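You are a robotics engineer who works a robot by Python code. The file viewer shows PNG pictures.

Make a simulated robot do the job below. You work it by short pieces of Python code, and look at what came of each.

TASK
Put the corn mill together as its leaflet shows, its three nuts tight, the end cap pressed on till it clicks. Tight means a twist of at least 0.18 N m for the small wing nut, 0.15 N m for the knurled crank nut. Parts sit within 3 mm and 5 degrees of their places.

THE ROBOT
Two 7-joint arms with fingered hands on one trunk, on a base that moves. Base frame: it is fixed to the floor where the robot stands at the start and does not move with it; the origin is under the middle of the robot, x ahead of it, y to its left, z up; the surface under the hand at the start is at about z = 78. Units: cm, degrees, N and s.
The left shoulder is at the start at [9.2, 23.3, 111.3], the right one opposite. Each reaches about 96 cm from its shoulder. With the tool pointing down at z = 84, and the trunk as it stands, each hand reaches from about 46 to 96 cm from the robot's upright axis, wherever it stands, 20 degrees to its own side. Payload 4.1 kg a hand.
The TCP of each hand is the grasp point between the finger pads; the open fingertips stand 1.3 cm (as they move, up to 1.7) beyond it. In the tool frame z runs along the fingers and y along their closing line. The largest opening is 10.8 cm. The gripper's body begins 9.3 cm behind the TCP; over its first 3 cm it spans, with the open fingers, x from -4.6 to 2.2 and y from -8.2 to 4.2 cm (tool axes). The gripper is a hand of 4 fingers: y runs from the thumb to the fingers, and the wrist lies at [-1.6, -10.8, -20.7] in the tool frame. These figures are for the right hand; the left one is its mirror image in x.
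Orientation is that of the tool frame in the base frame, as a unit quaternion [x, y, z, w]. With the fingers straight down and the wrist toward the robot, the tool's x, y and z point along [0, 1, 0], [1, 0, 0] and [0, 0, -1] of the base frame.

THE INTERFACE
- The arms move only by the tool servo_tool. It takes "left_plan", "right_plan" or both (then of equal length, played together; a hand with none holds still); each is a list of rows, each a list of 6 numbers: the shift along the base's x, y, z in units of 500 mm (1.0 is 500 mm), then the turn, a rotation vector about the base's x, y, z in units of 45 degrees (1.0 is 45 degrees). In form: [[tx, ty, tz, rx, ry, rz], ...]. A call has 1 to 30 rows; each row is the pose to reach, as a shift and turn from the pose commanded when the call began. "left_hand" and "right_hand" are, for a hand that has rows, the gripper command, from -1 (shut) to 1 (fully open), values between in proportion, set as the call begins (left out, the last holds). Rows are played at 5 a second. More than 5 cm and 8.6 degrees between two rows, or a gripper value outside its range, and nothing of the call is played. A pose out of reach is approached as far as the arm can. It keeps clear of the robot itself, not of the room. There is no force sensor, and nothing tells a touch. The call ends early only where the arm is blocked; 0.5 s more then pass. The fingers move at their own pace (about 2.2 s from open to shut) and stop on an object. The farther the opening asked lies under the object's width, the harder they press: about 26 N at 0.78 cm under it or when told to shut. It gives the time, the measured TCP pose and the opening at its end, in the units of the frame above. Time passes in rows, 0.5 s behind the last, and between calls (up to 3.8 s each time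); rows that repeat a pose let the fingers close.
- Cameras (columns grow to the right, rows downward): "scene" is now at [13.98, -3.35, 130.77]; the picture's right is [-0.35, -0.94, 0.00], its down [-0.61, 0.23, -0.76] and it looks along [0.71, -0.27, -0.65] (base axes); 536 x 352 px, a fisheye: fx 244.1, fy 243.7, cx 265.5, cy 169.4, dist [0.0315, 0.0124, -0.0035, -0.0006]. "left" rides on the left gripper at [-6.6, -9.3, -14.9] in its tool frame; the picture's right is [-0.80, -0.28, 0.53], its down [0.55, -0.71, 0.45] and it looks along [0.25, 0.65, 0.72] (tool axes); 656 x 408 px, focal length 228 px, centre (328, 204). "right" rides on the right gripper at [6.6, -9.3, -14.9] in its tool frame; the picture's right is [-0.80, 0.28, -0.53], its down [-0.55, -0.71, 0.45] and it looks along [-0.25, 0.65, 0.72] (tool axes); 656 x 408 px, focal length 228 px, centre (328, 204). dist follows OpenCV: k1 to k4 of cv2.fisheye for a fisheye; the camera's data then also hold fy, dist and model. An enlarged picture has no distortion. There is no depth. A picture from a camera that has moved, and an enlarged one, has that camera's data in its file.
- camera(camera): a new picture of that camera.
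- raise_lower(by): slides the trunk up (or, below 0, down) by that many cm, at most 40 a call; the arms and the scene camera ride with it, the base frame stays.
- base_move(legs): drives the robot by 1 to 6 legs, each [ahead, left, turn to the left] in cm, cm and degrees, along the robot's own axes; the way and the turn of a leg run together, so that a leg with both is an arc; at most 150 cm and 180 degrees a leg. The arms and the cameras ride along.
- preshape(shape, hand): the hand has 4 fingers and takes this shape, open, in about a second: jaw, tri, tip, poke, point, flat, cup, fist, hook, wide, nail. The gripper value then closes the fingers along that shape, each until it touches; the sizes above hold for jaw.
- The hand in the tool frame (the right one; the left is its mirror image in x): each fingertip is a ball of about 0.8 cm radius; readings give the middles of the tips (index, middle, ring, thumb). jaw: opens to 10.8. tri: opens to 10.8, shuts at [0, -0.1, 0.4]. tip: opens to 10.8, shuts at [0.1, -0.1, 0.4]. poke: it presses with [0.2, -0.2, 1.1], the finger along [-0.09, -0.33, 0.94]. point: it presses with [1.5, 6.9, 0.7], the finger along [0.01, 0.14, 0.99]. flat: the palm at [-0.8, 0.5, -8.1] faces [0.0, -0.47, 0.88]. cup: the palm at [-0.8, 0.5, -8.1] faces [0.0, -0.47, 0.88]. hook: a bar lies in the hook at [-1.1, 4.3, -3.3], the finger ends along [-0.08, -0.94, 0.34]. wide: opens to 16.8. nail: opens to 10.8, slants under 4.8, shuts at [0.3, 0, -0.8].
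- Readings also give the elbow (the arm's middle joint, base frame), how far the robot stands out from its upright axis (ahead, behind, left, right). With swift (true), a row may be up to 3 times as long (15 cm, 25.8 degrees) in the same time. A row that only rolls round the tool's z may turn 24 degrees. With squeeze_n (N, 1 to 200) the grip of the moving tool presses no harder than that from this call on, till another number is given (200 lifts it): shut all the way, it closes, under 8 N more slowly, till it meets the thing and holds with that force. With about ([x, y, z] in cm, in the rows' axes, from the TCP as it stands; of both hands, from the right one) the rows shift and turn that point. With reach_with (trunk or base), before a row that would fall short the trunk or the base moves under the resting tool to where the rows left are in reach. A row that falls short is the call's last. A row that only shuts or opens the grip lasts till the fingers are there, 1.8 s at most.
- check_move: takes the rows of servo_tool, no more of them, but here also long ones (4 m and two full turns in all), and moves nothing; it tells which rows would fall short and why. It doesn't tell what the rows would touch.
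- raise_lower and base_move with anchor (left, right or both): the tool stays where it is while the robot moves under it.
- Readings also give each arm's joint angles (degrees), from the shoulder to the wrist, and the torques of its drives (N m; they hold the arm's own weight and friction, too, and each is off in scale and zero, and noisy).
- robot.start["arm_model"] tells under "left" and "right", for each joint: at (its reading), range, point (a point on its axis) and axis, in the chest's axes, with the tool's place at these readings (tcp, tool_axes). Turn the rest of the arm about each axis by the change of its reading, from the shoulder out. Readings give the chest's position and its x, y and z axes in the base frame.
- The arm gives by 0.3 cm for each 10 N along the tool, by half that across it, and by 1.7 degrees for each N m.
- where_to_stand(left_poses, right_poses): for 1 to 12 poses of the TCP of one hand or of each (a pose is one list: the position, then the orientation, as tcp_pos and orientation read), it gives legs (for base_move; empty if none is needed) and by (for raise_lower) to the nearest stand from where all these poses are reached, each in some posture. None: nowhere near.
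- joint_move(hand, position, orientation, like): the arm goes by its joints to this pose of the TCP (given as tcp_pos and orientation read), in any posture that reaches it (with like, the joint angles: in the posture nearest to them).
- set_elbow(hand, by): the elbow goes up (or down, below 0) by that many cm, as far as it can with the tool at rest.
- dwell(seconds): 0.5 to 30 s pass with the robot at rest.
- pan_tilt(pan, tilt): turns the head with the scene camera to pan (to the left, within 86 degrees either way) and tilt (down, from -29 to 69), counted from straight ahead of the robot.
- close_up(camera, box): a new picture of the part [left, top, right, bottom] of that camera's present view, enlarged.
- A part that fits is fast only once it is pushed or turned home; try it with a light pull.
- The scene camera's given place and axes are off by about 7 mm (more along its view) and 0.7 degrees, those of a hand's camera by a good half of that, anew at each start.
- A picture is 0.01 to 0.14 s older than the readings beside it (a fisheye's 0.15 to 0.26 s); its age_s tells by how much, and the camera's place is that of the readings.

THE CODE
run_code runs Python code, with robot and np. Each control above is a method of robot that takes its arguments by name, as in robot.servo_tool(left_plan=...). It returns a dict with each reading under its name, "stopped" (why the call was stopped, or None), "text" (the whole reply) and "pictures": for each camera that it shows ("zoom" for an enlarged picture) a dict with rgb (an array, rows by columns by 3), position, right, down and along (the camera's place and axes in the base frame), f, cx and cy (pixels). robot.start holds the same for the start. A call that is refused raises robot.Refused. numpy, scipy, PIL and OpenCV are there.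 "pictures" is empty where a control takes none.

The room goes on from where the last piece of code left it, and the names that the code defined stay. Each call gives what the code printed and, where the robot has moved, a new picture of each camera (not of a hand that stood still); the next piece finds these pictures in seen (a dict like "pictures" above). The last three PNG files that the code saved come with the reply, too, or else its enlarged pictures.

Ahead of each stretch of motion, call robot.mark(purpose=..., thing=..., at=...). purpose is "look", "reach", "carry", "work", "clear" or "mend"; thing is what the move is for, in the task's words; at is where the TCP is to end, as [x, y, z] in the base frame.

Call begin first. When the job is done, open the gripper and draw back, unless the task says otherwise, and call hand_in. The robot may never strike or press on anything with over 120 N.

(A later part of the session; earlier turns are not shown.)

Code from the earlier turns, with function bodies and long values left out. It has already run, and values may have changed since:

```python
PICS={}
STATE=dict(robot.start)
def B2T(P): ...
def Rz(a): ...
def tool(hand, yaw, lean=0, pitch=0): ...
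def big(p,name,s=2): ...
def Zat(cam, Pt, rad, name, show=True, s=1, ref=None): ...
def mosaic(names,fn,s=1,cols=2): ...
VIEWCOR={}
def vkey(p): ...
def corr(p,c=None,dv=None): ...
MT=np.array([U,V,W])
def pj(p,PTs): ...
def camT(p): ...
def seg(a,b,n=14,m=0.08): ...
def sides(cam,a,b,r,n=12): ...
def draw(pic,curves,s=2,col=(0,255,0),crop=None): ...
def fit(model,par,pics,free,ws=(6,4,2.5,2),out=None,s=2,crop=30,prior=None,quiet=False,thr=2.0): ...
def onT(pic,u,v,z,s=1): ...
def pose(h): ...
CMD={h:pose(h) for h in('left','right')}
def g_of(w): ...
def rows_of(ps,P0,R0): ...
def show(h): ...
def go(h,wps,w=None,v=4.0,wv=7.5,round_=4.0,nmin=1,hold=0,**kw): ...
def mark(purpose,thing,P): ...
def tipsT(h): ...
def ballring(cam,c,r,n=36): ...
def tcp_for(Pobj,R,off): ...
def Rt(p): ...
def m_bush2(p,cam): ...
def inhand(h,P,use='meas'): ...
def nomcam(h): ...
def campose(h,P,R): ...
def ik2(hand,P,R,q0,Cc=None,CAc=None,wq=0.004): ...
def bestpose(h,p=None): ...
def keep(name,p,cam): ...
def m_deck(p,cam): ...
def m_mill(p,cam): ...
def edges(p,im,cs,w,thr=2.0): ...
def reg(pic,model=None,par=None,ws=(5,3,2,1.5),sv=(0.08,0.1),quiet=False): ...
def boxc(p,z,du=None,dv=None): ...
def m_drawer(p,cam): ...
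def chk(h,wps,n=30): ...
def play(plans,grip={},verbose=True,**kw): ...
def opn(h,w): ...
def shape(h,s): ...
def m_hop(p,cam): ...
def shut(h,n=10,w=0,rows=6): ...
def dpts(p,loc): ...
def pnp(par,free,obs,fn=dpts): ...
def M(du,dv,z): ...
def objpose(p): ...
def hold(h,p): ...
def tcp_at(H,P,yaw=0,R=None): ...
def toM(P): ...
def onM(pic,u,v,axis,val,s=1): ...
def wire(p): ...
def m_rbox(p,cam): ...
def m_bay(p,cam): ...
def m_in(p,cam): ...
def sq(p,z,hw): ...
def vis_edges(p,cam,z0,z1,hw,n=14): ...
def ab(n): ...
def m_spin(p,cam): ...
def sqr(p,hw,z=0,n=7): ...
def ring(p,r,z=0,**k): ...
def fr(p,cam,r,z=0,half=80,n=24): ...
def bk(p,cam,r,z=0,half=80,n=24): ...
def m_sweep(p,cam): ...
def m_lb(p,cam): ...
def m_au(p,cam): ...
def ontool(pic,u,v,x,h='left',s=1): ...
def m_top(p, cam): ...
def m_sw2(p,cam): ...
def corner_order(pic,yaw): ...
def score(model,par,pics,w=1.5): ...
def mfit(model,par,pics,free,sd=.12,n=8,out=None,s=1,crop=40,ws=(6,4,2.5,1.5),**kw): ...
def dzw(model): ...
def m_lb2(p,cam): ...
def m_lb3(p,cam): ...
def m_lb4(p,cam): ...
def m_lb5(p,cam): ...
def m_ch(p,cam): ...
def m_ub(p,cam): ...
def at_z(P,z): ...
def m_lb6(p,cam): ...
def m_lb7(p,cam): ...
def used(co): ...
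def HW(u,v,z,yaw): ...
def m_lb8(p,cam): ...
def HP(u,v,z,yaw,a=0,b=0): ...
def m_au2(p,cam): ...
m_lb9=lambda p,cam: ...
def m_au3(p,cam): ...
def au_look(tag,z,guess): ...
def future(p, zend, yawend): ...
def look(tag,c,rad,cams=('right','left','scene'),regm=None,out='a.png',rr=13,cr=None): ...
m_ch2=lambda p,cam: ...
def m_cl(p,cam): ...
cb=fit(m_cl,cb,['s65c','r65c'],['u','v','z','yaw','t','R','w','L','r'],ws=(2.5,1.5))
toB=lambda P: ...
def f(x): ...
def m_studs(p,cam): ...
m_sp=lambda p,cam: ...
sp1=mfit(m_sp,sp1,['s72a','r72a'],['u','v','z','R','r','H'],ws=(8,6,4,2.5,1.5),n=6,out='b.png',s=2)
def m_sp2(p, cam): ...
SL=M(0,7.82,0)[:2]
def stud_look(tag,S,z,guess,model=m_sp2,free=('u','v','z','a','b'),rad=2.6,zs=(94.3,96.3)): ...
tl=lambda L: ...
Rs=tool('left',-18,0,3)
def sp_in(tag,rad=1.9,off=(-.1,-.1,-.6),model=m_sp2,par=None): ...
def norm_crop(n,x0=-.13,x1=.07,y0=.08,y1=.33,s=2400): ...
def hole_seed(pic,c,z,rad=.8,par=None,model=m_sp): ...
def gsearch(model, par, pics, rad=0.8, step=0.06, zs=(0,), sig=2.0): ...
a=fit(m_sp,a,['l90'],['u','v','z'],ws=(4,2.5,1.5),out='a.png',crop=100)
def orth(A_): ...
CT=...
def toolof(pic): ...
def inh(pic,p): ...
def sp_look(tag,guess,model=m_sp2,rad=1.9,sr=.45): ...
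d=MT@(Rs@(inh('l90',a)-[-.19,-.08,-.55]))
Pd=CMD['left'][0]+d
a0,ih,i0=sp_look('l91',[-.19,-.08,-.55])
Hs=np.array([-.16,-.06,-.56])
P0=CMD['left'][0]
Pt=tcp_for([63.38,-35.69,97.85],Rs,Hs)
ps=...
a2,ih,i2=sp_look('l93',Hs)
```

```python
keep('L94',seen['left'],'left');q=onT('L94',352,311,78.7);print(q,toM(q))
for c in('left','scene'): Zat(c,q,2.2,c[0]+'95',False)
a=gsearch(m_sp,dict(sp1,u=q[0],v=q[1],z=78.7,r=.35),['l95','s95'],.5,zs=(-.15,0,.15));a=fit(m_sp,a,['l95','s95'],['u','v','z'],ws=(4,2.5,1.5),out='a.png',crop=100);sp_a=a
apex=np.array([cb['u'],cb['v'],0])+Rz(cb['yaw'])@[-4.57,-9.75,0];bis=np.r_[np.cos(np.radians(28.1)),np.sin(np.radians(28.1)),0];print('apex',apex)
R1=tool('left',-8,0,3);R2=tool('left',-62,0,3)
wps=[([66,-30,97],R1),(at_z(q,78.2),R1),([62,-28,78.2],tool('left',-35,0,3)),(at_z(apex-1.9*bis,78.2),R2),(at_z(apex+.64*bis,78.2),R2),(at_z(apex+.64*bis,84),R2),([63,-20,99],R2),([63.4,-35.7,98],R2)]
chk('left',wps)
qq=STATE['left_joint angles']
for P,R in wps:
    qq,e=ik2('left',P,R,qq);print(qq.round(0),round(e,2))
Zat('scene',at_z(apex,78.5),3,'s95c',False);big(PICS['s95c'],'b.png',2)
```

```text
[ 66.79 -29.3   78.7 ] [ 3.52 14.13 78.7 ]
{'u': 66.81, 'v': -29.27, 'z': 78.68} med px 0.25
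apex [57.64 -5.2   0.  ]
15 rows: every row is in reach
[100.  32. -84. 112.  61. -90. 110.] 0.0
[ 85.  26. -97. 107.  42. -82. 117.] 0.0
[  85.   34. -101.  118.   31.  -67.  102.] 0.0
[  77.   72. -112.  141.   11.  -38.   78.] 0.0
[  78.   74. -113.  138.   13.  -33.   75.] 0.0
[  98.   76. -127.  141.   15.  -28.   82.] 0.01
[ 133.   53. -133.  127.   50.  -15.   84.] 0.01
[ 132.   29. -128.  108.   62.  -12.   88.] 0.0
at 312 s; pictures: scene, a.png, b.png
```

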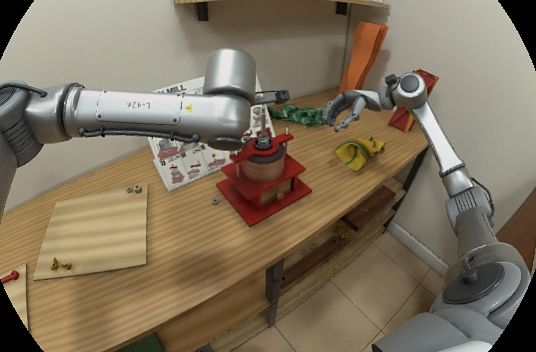

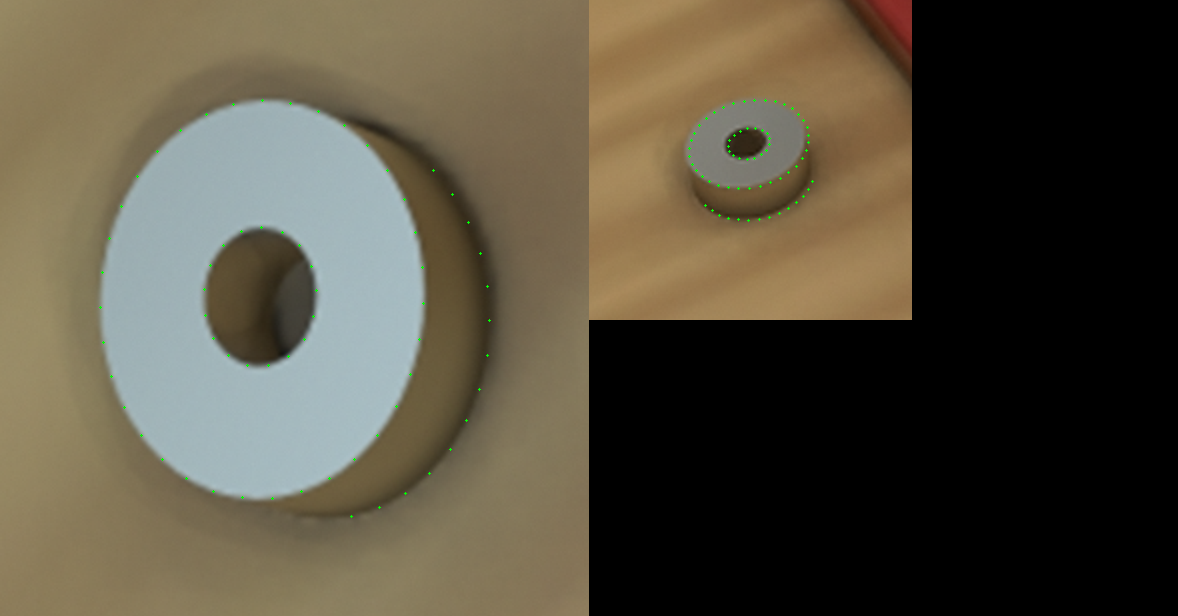

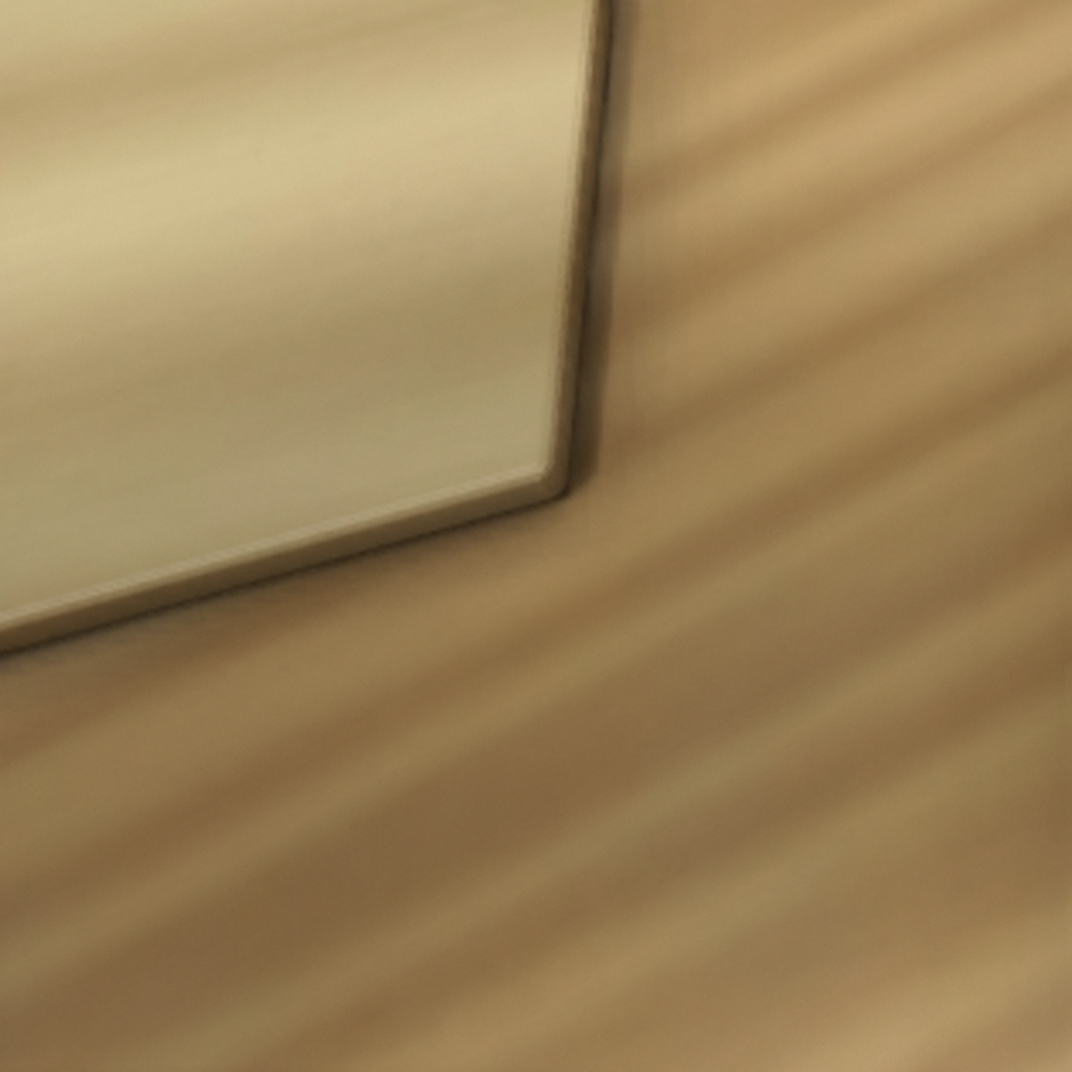

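```python
Rs=tool('left',-10,0,3);Hs=np.array([-.18,-.07,-.55])
Pq=tcp_for([sp_a['u'],sp_a['v'],78.65],Rs,Hs);P0=CMD['left'][0]
wps=[(P0+[1,2,1.2],None),(at_z(Pq+[0,.5,0],95),Rs),(Pq+[0,0,1.35],Rs)]
mark('mend','spacer',Pq)
go('left',wps,w=3.0,v=3,round_=2)
a0,ih,i0=sp_look('l96',Hs+[0,0,1.35],model=m_sp,rad=2.4,sr=.6);i0.save('a.png')
```

```text
left t 315.1 T [ 66.9  -29.01  79.39] err [-0.04  0.1  -0.06] [ 0.19 -0.18 -0.18] w 2.93 tips [[-0.14, 2.35, -0.67], [0.89, -0.39, -5.06], [2.66, -0.74, -6.0], [0.01, -2.31, -0.94]] q [85.2, 27.6, -96.3, 108.9, 41.2, -82.2, 115.1]
l96 [-0.2   0.01  0.68] score 0.74
at 315 s; pictures: scene, left, a.png
```

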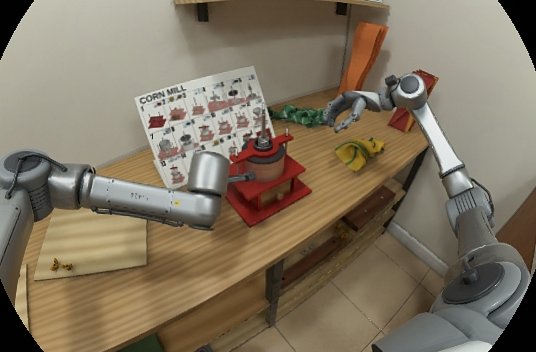

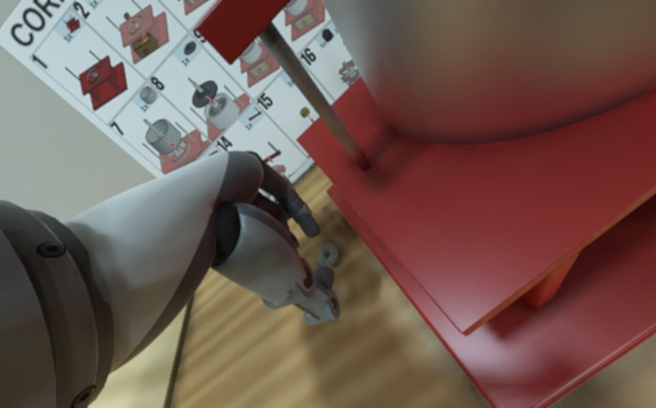

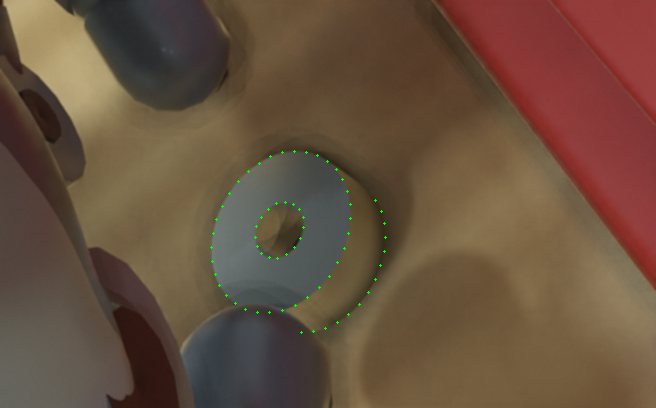

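```python
d=MT@(Rs@(ih-[-.18,-.07,-.57]));Pd=CMD['left'][0]+d
go('left',[(Pd,Rs)],v=.7)
shut('left',4,rows=9)
a1,ih,i1=sp_look('l97',Hs)
assert abs(ih[0]+.18)<.15 and STATE['left_width']<1.85
c0=Pd+MT@(Rs@Hs);z0=c0[2]
def SP(c,psi,R=None): R=tool('left',psi,0,3) if R is None else R;return tcp_for(c,R,Hs),R
Q=at_z(apex-1.9*bis,z0)
wps=[SP(c0+[-5.73*(np.sin(np.radians(t))-np.sin(np.radians(10))),5.73*(np.cos(np.radians(10))-np.cos(np.radians(t))),0],-t) for t in(25,40,55,70)]
wps+=[SP(Q+[1.2,-3.5,0],-70),SP(Q,-62)]
mark('mend','spacer',wps[-1][0])
go('left',wps,v=2.6,wv=7.5,round_=1.5)
a2,ih,i2=sp_look('l98',Hs)
for c in('scene','right'): Zat(c,at_z(apex-bis,78.5),3,c[0]+'98',False)
mosaic([i1,i2,'s98','r98'],'a.png')
```

```text
left t 316.3 T [ 67.05 -29.11  78.04] err [-0.04  0.04 -0.17] [ 0.19 -0.18 -0.18] w 2.93 tips [[-0.14, 2.35, -0.67], [0.89, -0.39, -5.06], [2.66, -0.74, -6.0], [0.01, -2.31, -0.94]] q [84.1, 27.0, -96.8, 107.8, 40.0, -81.6, 115.2]
left t 318.8 T [ 67.02 -29.17  78.06] err [-0.06 -0.01 -0.15] [ 0.19 -0.18 -0.18] w 1.36 tips [[-0.22, 1.39, -0.75], [0.93, -0.22, -6.07], [2.69, -0.7, -6.71], [0.0, -1.59, -0.91]] q [84.1, 26.9, -96.8, 107.7, 40.0, -81.6, 115.2]
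l97 [-0.12 -0.04 -0.5 ] score 0.69
left t 322.9 T [55.93 -6.33 78.4 ] err [-0.23 -0.23  0.19] [-0.06  0.16 -0.2 ] w 1.5 tips [[-0.24, 1.3, -0.83], [0.93, -0.22, -6.07], [2.63, -0.61, -6.59], [-0.12, -1.46, -1.01]] q [73.9, 72.7, -108.4, 141.8, 13.7, -39.2, 73.9]
l98 [-0.13 -0.05 -0.3 ] score 0.62
at 323 s; pictures: scene, left, a.png
```

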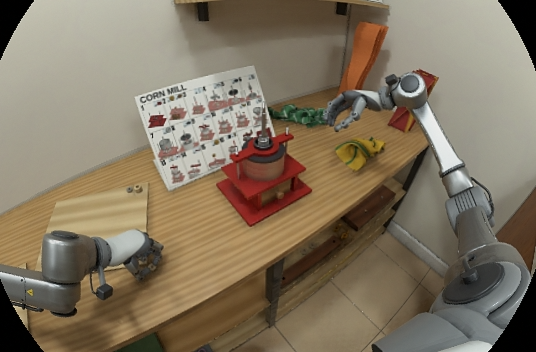

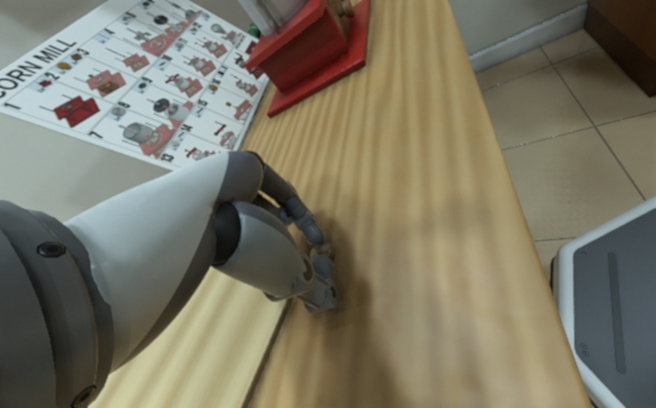

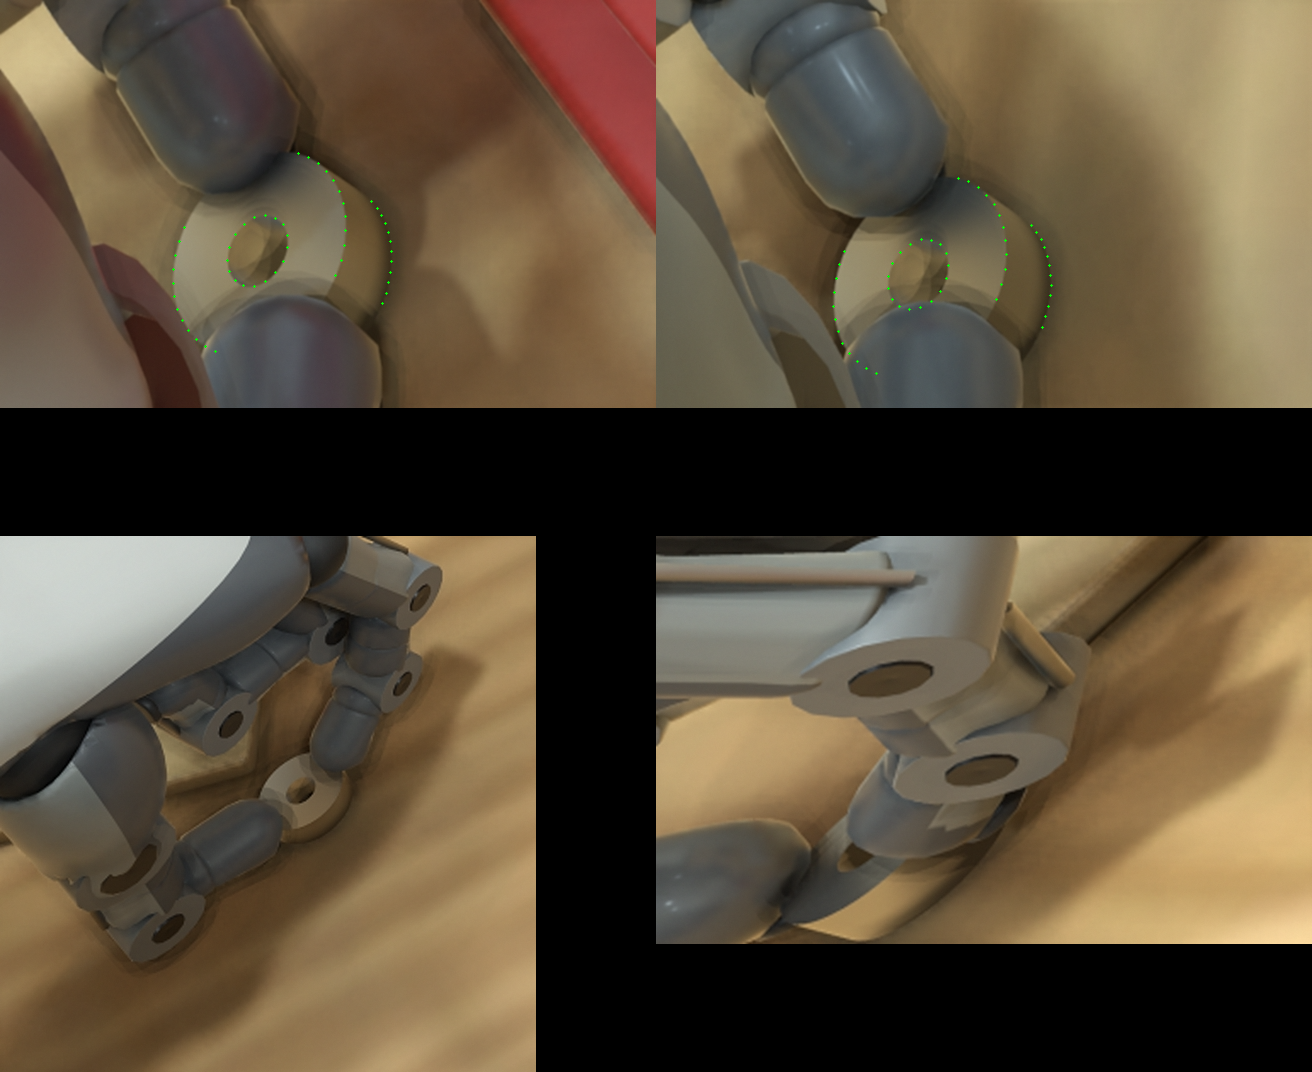

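```python
s7=gsearch(m_sp2,dict(a2,py=-62),['s98'],.5);s7=fit(m_sp2,dict(s7,z=78.72),['s98'],['u','v'],ws=(6,4,2.5,1.5))
def m_corner(p,cam):
    c=np.array([p['u'],p['v'],p['z']]);e1=Rz(-16.9)@[1,0,0];e2=Rz(-16.9)@[0,1,0]
    return [seg(c+e1*.2,c+e1*p.get('l1',1.2),10,0),seg(c+e2*.2,c+e2*p.get('l2',1.8),12,0)]
k0=dict(u=apex[0],v=apex[1],z=77.92)
for n,l in(('s95c',(3,3)),('s98',(1.0,1.6))):
    k=fit(m_corner,dict(k0,l1=l[0],l2=l[1]),[n],['u','v'],ws=(5,3,1.5));draw(n,m_corner(k,None)+(m_sp2(s7,camT(corr(n))) if n=='s98' else []),2,crop=200).save('a.png' if n=='s98' else 'b.png')
print('corner from spacer',k['u']-s7['u'],k['v']-s7['v'])
P0,R0=CMD['left']
play({'left':[(P0,R0),(P0+[0,0,-.12],R0),(P0+[0,0,-.24],R0)]},{'left':2.5})
a3,ih,i3=sp_look('l99',Hs);i3.save('c.png')
```

```text
{'u': 55.84, 'v': -6.46} med px 0.02
{'u': 57.66, 'v': -5.09} med px 0.21
{'u': 57.66, 'v': -5.23} med px 0.14
corner from spacer 1.8188949131051473 1.2288259885939494
left t 324.6 T [56.11 -6.02 78.08] err [-0.05  0.07  0.11] [0.15 0.26 0.03] w 2.63 tips [[-0.22, 1.99, -0.78], [0.87, -0.44, -5.15], [2.7, -0.81, -6.01], [0.05, -2.0, -0.98]] q [73.4, 72.5, -108.3, 141.4, 13.4, -39.3, 74.0]
l99 [-0.19 -0.03 -0.63] score 0.83
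at 325 s; pictures: scene, left, b.png, a.png, c.png
```

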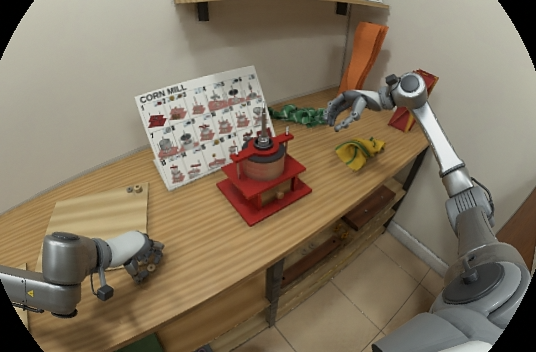

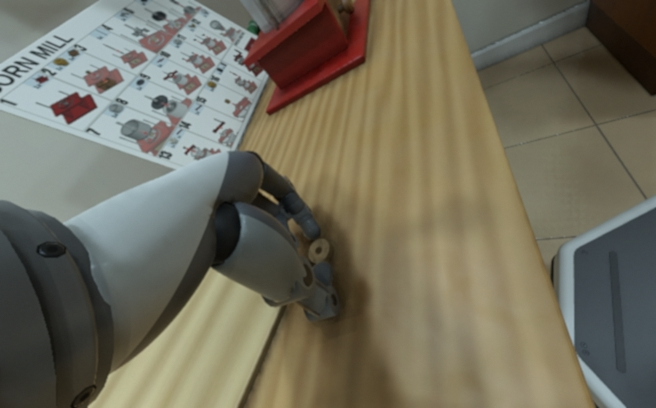

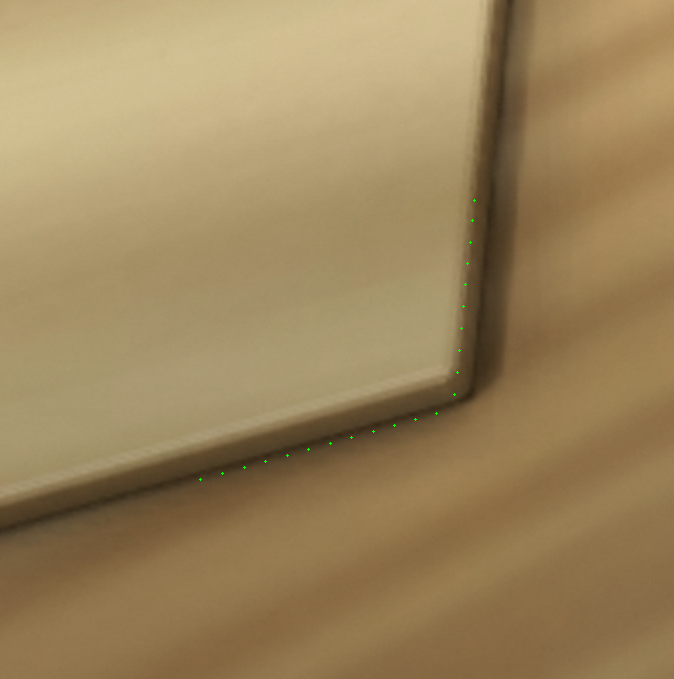

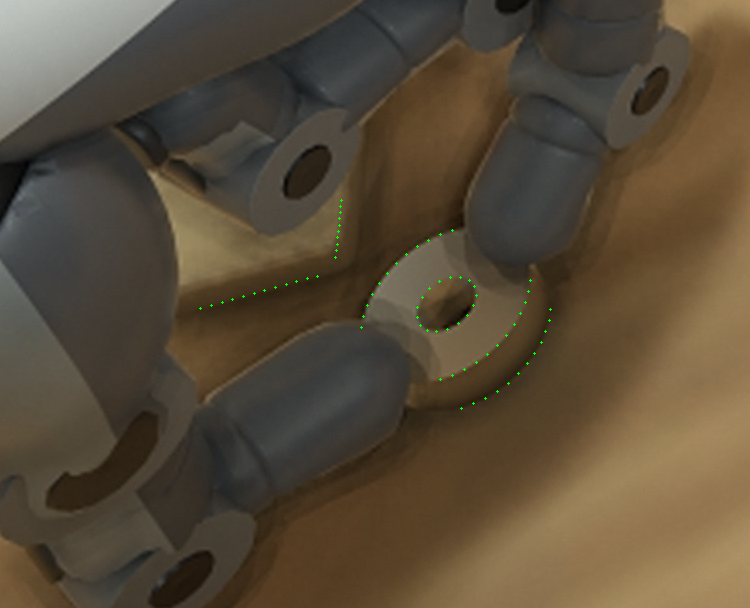

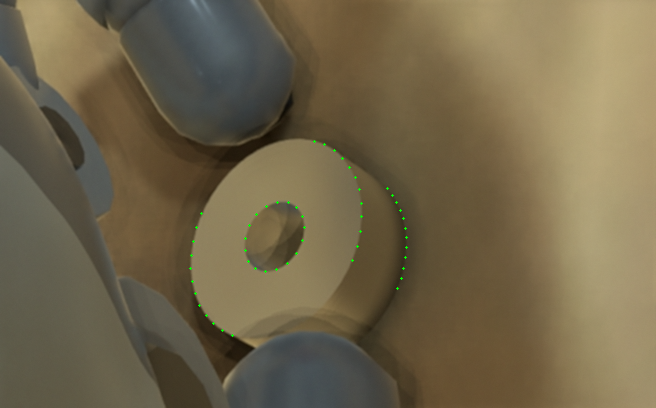

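```python
uv=pj(corr('s98'),[k['u'],k['v'],77.92])[0]+[9.5,-1.5];K=onT('s98',*uv,77.92);print('corner',K)
P0,R0=CMD['left'];P0=P0+[0,0,.05]
play({'left':[(P0,R0)]*8},{'left':0},squeeze_n=4)
a3,ih,i3=sp_look('l100',Hs)
Zat('scene',at_z(apex-bis,78.5),3,'s100',False)
s7=gsearch(m_sp2,dict(s7,py=-62),['s100'],.4);s7=fit(m_sp2,dict(s7,z=78.72),['s100'],['u','v'],ws=(6,4,2.5,1.5));print(score(m_sp2,s7,['s100']))
d=K+.78*bis-[s7['u'],s7['v'],0];d[2]=0;print(d)
assert STATE['left_width']<1.8 and abs(ih[0]+.18)<.15 and np.linalg.norm(d)<3.3
mark('mend','spacer',P0+d+[0,0,.6])
play({'left':[(P0+d*t+[0,0,z],R0) for t,z in((0,.55),(.15,1.05),(.6,1.1),(1,1.0),(1,.62))]})
a4,ih,i4=sp_look('l101',Hs)
for c in('scene','right'): Zat(c,at_z(apex,79),2.5,c[0]+'101',False)
mosaic([i3,i4,'s101','r101'],'a.png')
```

```text
corner [57.56 -5.44 77.92]
left t 326.5 T [56.15 -6.04 78.13] err [-0.02  0.06  0.11] [0.15 0.26 0.03] w 1.41 tips [[-0.16, 1.55, -0.68], [0.99, -0.32, -5.85], [2.66, -0.67, -6.71], [-0.16, -1.54, -0.84]] q [73.5, 72.5, -108.3, 141.5, 13.5, -39.3, 74.0]
l100 [-0.23  0.   -0.59] score 0.73
{'u': 55.79, 'v': -6.3} med px 0.06
0.871457381455272
[2.47 1.22 0.  ]
left t 327.8 T [58.49 -4.91 78.79] err [-0.14 -0.04  0.15] [ 0.05  0.2  -0.2 ] w 1.42 tips [[-0.16, 1.55, -0.68], [0.99, -0.32, -5.85], [2.66, -0.67, -6.71], [-0.16, -1.54, -0.84]] q [76.7, 74.9, -110.0, 138.7, 16.7, -33.9, 71.6]
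l101 [-0.23  0.01 -0.64] score 0.65
at 328 s; pictures: scene, left, a.png
```

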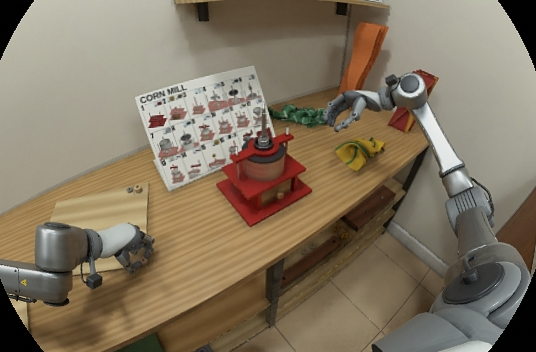

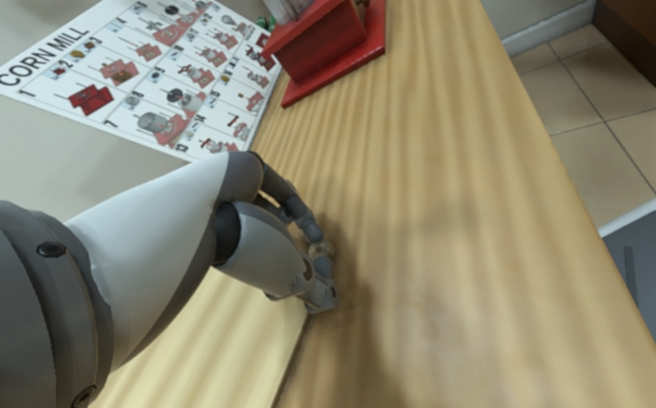

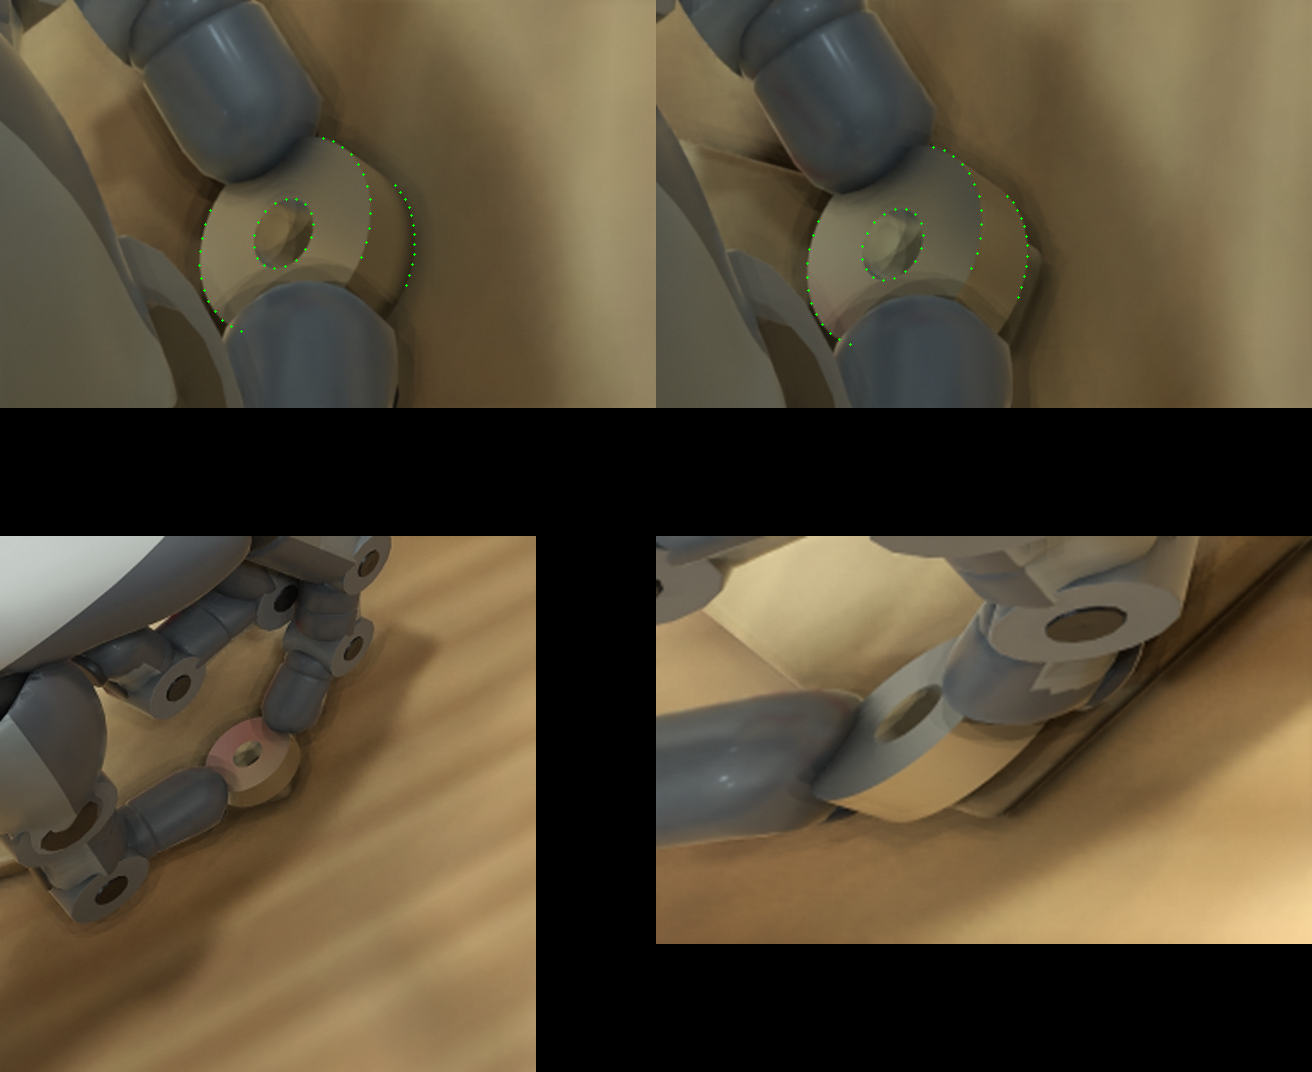

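```python
s8=gsearch(m_sp2,dict(s7,u=58.2,v=-5.1,z=79.33),['s101'],.4);s8=fit(m_sp2,s8,['s101'],['u','v'],ws=(6,4,2.5,1.5));print(score(m_sp2,s8,['s101']))
K2=onT('s101',293,260,77.92);e=Rz(-16.9).T@(np.array([s8['u'],s8['v'],0])-K2);print('corner',K2,'from edges',e[:2])
assert .3<min(e[:2]) and max(e[:2])<.75
P0,R0=CMD['left']
play({'left':[(P0,R0),(P0,R0),(P0+[0,0,-.25],R0),(P0+[0,0,-.55],R0)]},{'left':2.7})
a5,ih,i5=sp_look('l102',[-.22,0,-1.15])
Zat('right',at_z(apex,79),2.5,'r102',False);mosaic([i5,'r102'],'a.png')
```

```text
{'u': 58.38, 'v': -5.07} med px 0.0
0.8968855742086727
corner [57.54 -5.53 77.92] from edges [0.67 0.68]
left t 329.9 T [58.6  -4.84 78.13] err [-0.03  0.03  0.04] [ 0.05  0.21 -0.08] w 2.78 tips [[-0.07, 2.17, -0.67], [0.9, -0.38, -5.15], [2.71, -0.73, -6.01], [0.01, -2.28, -0.83]] q [75.5, 74.5, -109.8, 138.2, 15.7, -33.9, 71.8]
l102 [-0.24  0.21 -1.32] score 0.79
at 330 s; pictures: scene, left, a.png
```

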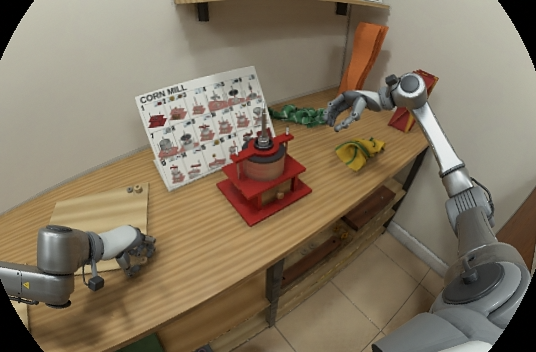

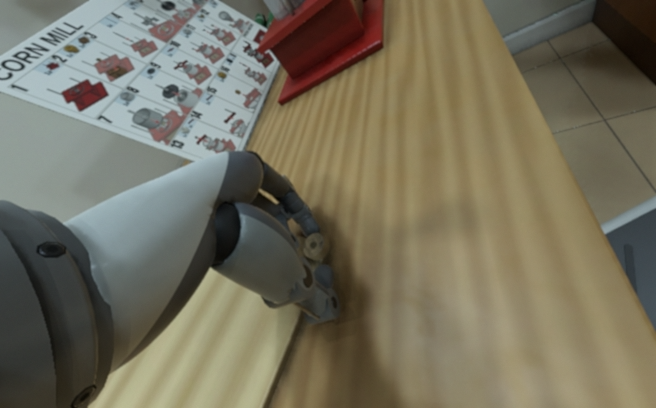

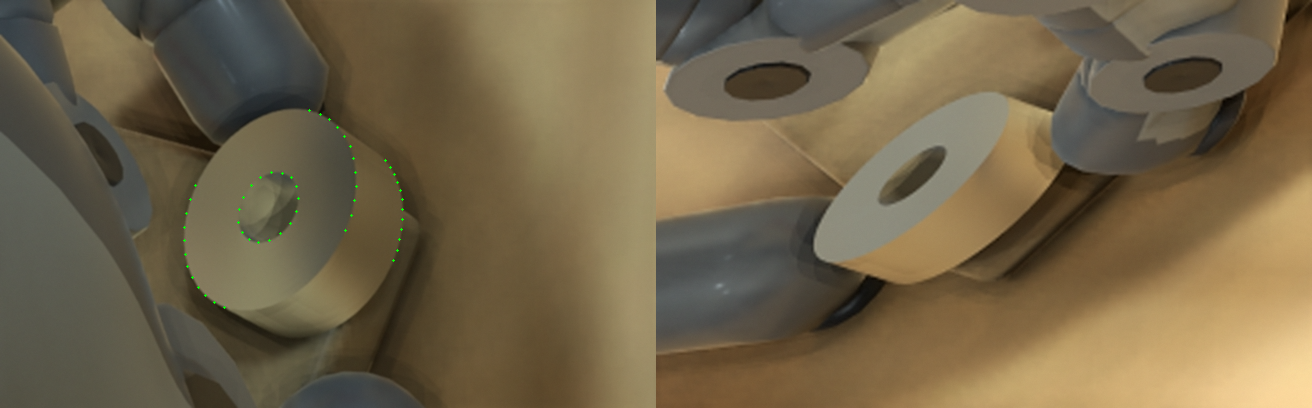

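```python
P0,R0=CMD['left'];Pn=P0+MT@(R0@(ih-[-.19,-.03,-1.12]))
play({'left':[((P0+Pn)/2,R0)]+[(Pn,R0)]*8},{'left':0},squeeze_n=4)
a5,ih,i5=sp_look('l103',[-.2,0,-1.12])
if STATE['left_width']<2.0:
    play({'left':[(Pn+[0,0,z],R0) for z in(.4,1.0,1.6,2.0)]})
    a6,ih,i6=sp_look('l104',[-.2,0,-1.12]);mosaic([i5,i6],'a.png')
else: i5.save('a.png')
```

```text
left t 331.8 T [58.51 -5.09 78.29] err [-0.19  0.01 -0.02] [0.09 0.11 0.04] w 1.9 tips [[-0.25, 1.48, -0.8], [0.94, -0.29, -5.89], [2.74, -0.65, -6.74], [-0.08, -1.78, -0.9]] q [75.8, 74.2, -109.6, 138.2, 16.1, -34.1, 71.9]
l103 [-0.03 -0.06 -1.21] score 0.64
left t 333.0 T [58.63 -4.99 80.39] err [-0.07  0.11  0.08] [0.09 0.11 0.04] w 1.65 tips [[-0.24, 1.55, -0.67], [0.92, -0.36, -5.72], [2.7, -0.6, -6.58], [-0.15, -1.71, -0.93]] q [79.1, 75.6, -110.0, 140.0, 19.7, -34.3, 70.7]
l104 [-0.01  0.01 -1.14] score 0.42
at 333 s; pictures: scene, left, a.png
```

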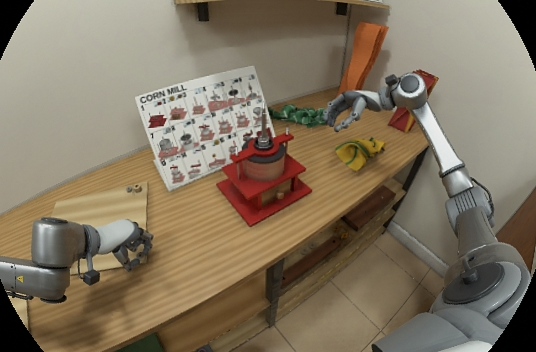

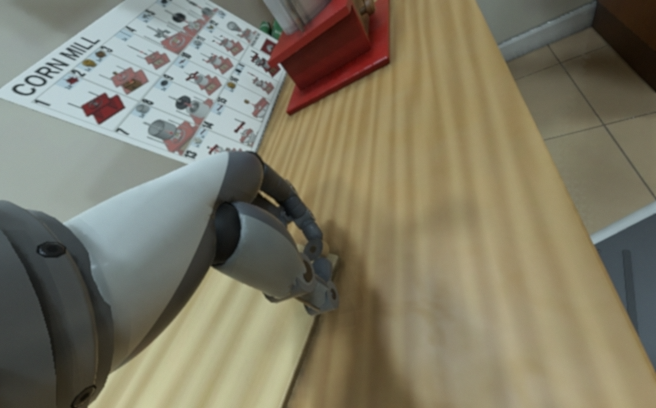

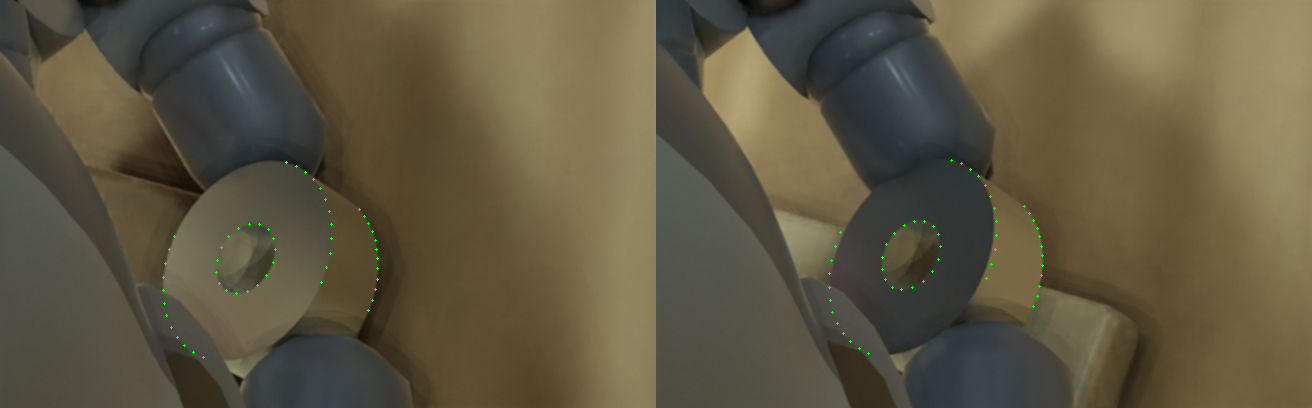

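```python
Hs=np.array([-.02,0,-1.16]);R0=CMD['left'][1]
wps=[(tcp_for(c,R0,Hs),R0) for c in([60.5,-8,86],[63.6,-27,100],[63.38,-35.69,99.6],[63.38,-35.69,97.85])]
chk('left',wps)
mark('carry','spacer',wps[-1][0]-[0,0,2.6])
go('left',wps,v=3.6,round_=3)
def stud_look(tag,S,z,guess,model=m_sp2,free=('u','v','z','a','b'),rad=2.6,zs=(94.3,96.2),cams='rls',sr=.5):
    look(tag,[*S,z],rad,out=None)
    pics=[c+tag for c in cams]
    a=gsearch(model,guess,pics,sr,zs=(-.2,-.1,0,.1,.2));a=fit(model,a,pics,list(free),ws=(6,4,2.5,1.5))
    ms=lambda p,cam:sides(cam,[p['u'],p['v'],zs[0]],[p['u'],p['v'],zs[1]],.29,14)
    s=fit(ms,dict(u=S[0],v=S[1]),pics,['u','v'],ws=(8,5,3,1.5),quiet=True)
    mosaic([draw(c+tag,model(a,camT(corr(c+tag)))+ms(s,camT(corr(c+tag))),1) for c in'rls'],'a.png')
    print('bottom',dpts(a,[[0,0,-a['H']]]),'stud',round(s['u'],2),round(s['v'],2),'scores',[round(score(model,a,[n]),2) for n in pics]);return a,s
s4,t_=stud_look('105',SL,97,dict(sp1,u=SL[0],v=SL[1],z=97.85,a=0,b=0,r=.35,py=-62))
```

```text
6 rows: every row is in reach
left t 336.1 T [ 63.29 -35.83  96.67] err [-0.13 -0.09 -0.02] [ 0.09 -0.15  0.04] w 1.51 tips [[-0.21, 1.38, -0.72], [0.92, -0.36, -5.72], [2.7, -0.6, -6.58], [-0.15, -1.71, -0.93]] q [113.8, 36.2, -103.6, 110.2, 66.5, -35.7, 69.9]
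r105 [ 0.03  0.03 -0.01 -0.01  0.12  0.02] l105 [-0.09 -0.04  0.33  0.02 -0.02  0.01] s105 [-0.17  0.02 -0.03  0.   -0.01  0.03] 
{'u': 63.38, 'v': -35.85, 'z': 97.69, 'a': 1.78, 'b': 2.69} med px 0.3
bottom [[ 63.34 -35.82  96.89]] stud 63.41 -35.62 scores [np.float64(0.28), np.float64(0.56), np.float64(0.32)]
at 336 s; pictures: scene, left, a.png
```

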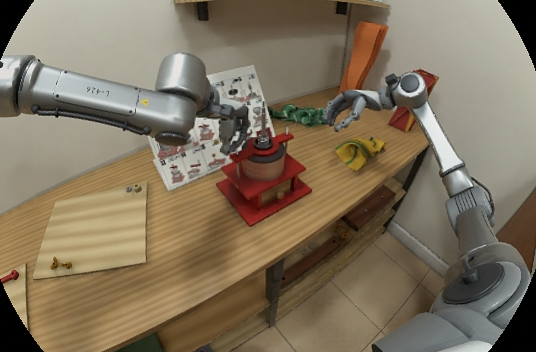

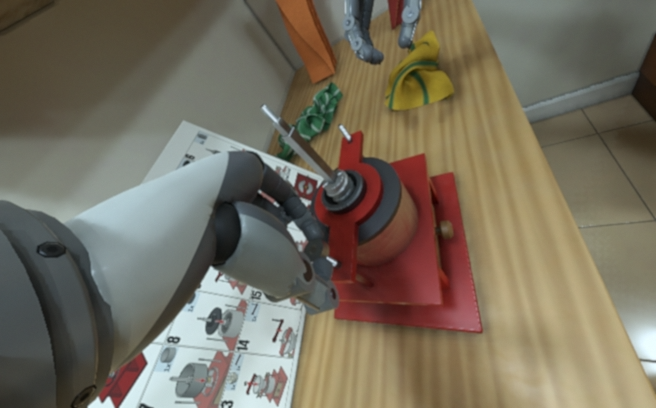

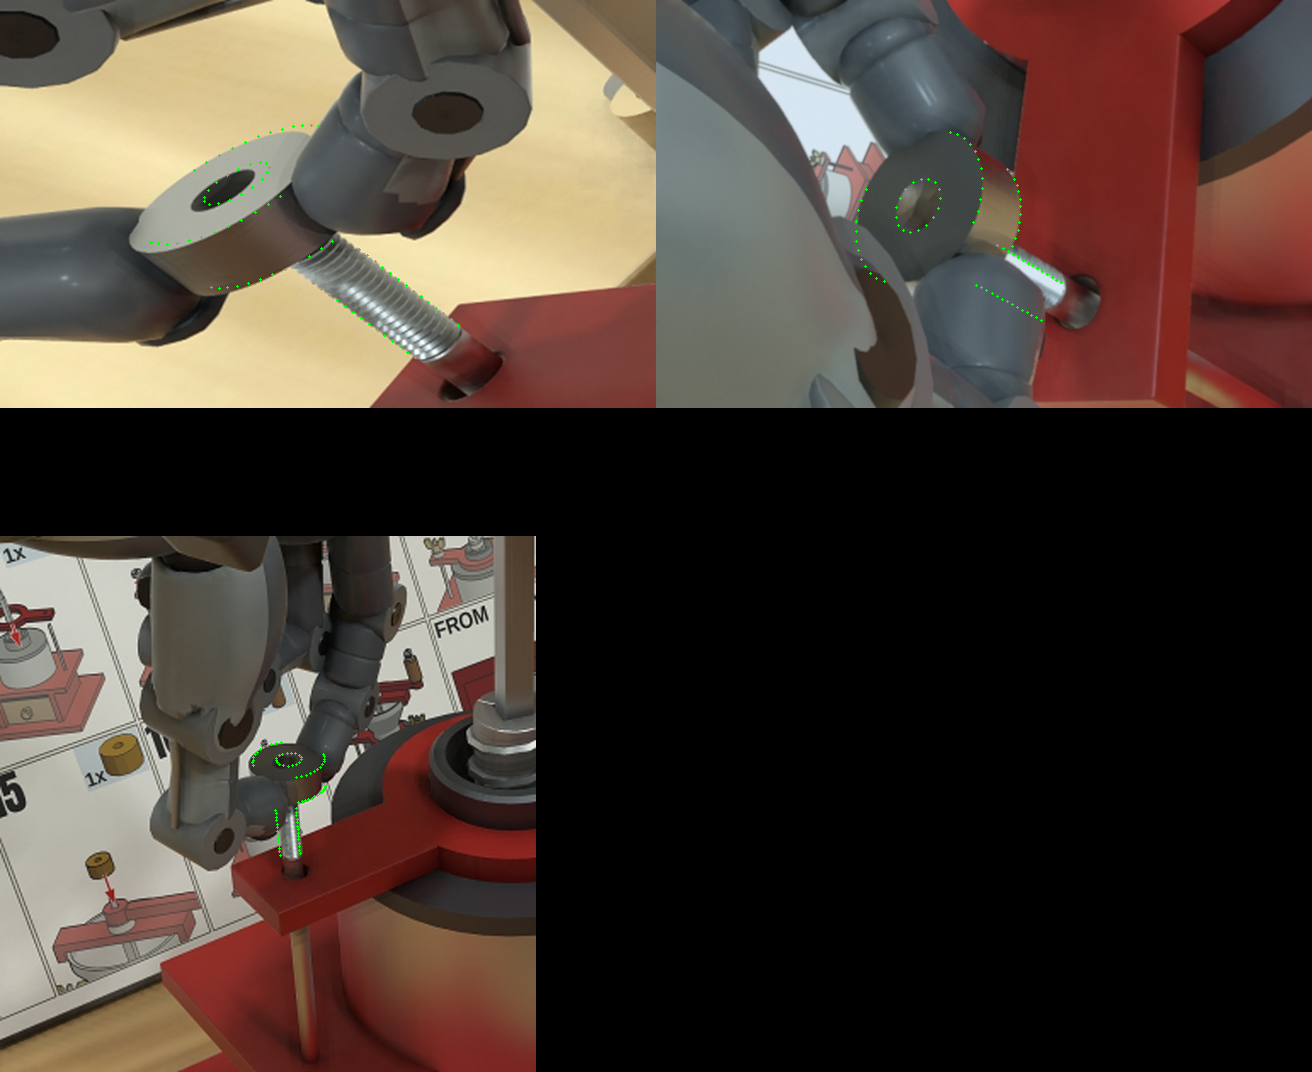

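```python
def m_sp3(p,cam): return [ring(p,p['r'],n=18),ring(p,p['R'],n=36)]+m_sp2(p,cam)[1:]
g=gsearch(m_sp3,dict(s4,a=0,b=0),['r105','s105'],.4,step=.04,zs=np.arange(-.3,.31,.1))
s4=fit(dzw(m_sp3),dict(g,dz=0),['r105','s105'],['u','v','z','a','b','dz'],ws=(5,3,2,1.5),prior={'dz':(0,.05)})
ms=lambda p,cam:sides(cam,[p['u'],p['v'],94.3],[p['u'],p['v'],95.6],.29,14)
t_=fit(ms,dict(u=SL[0],v=SL[1]),['r105','s105'],['u','v'],ws=(5,3,1.5))
mosaic([draw(n,dzw(m_sp3)(s4,camT(corr(n)))+ms(t_,camT(corr(n))),2 if n[0]=='s' else 1,crop=100) for n in('r105','s105')],'a.png');print(dpts(s4,[[0,0,-.8]]))
VIEWCOR.pop(vkey(PICS['l105']),None)
l_=fit(m_sp2,gsearch(m_sp2,s4,['l105'],.5),['l105'],['u','v','z'],ws=(5,3,1.5));print(inh('l105',l_))
```

```text
{'u': 63.3, 'v': -35.67, 'z': 97.71, 'a': 0.83, 'b': 1.8, 'dz': -0.06} med px 0.18
{'u': 63.38, 'v': -35.69} med px 0.33
[[ 63.28 -35.66  96.91]]
{'u': 63.25, 'v': -35.74, 'z': 97.69} med px 0.1
[-0.   -0.02 -1.13]
at 336 s; pictures: a.png
```

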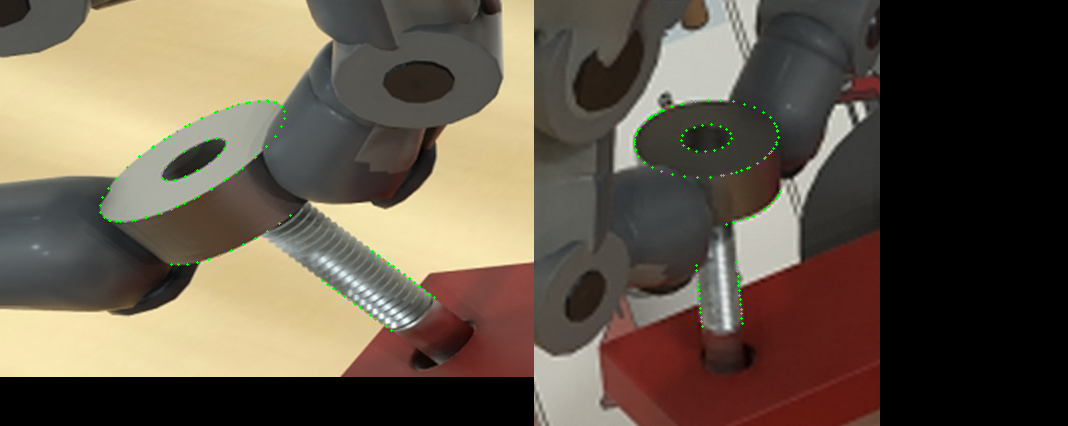

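```python
H=hold('left',dict(s4,yaw=0));S=[t_['u'],t_['v']]
play({'left':[HP(*S,z,0) for z in(97.68,97.6,97.4,97.1,96.8,96.5)]})
look('106',[*S,96.2],2.6,out='a.png')
a6,ih,i6=sp_look('l107',Hs)
```

```text
left t 337.8 T [ 63.47 -35.75  95.39] err [-0.06  0.02 -0.09] [-0.22 -0.    0.06] w 1.5 tips [[-0.21, 1.38, -0.72], [0.92, -0.36, -5.72], [2.7, -0.6, -6.58], [-0.15, -1.71, -0.93]] q [111.1, 36.4, -103.2, 111.2, 59.3, -36.9, 73.7]
r106 [ 0.04  0.02 -0.02  0.01  0.03  0.01] l106 [-0.01  0.01  0.21 -0.02 -0.1  -0.71] s106 [-0.11  0.02 -0.05  0.01 -0.03  0.04] 
l107 [ 0.09  0.12 -0.9 ] score 0.67
at 338 s; pictures: scene, left, a.png
```

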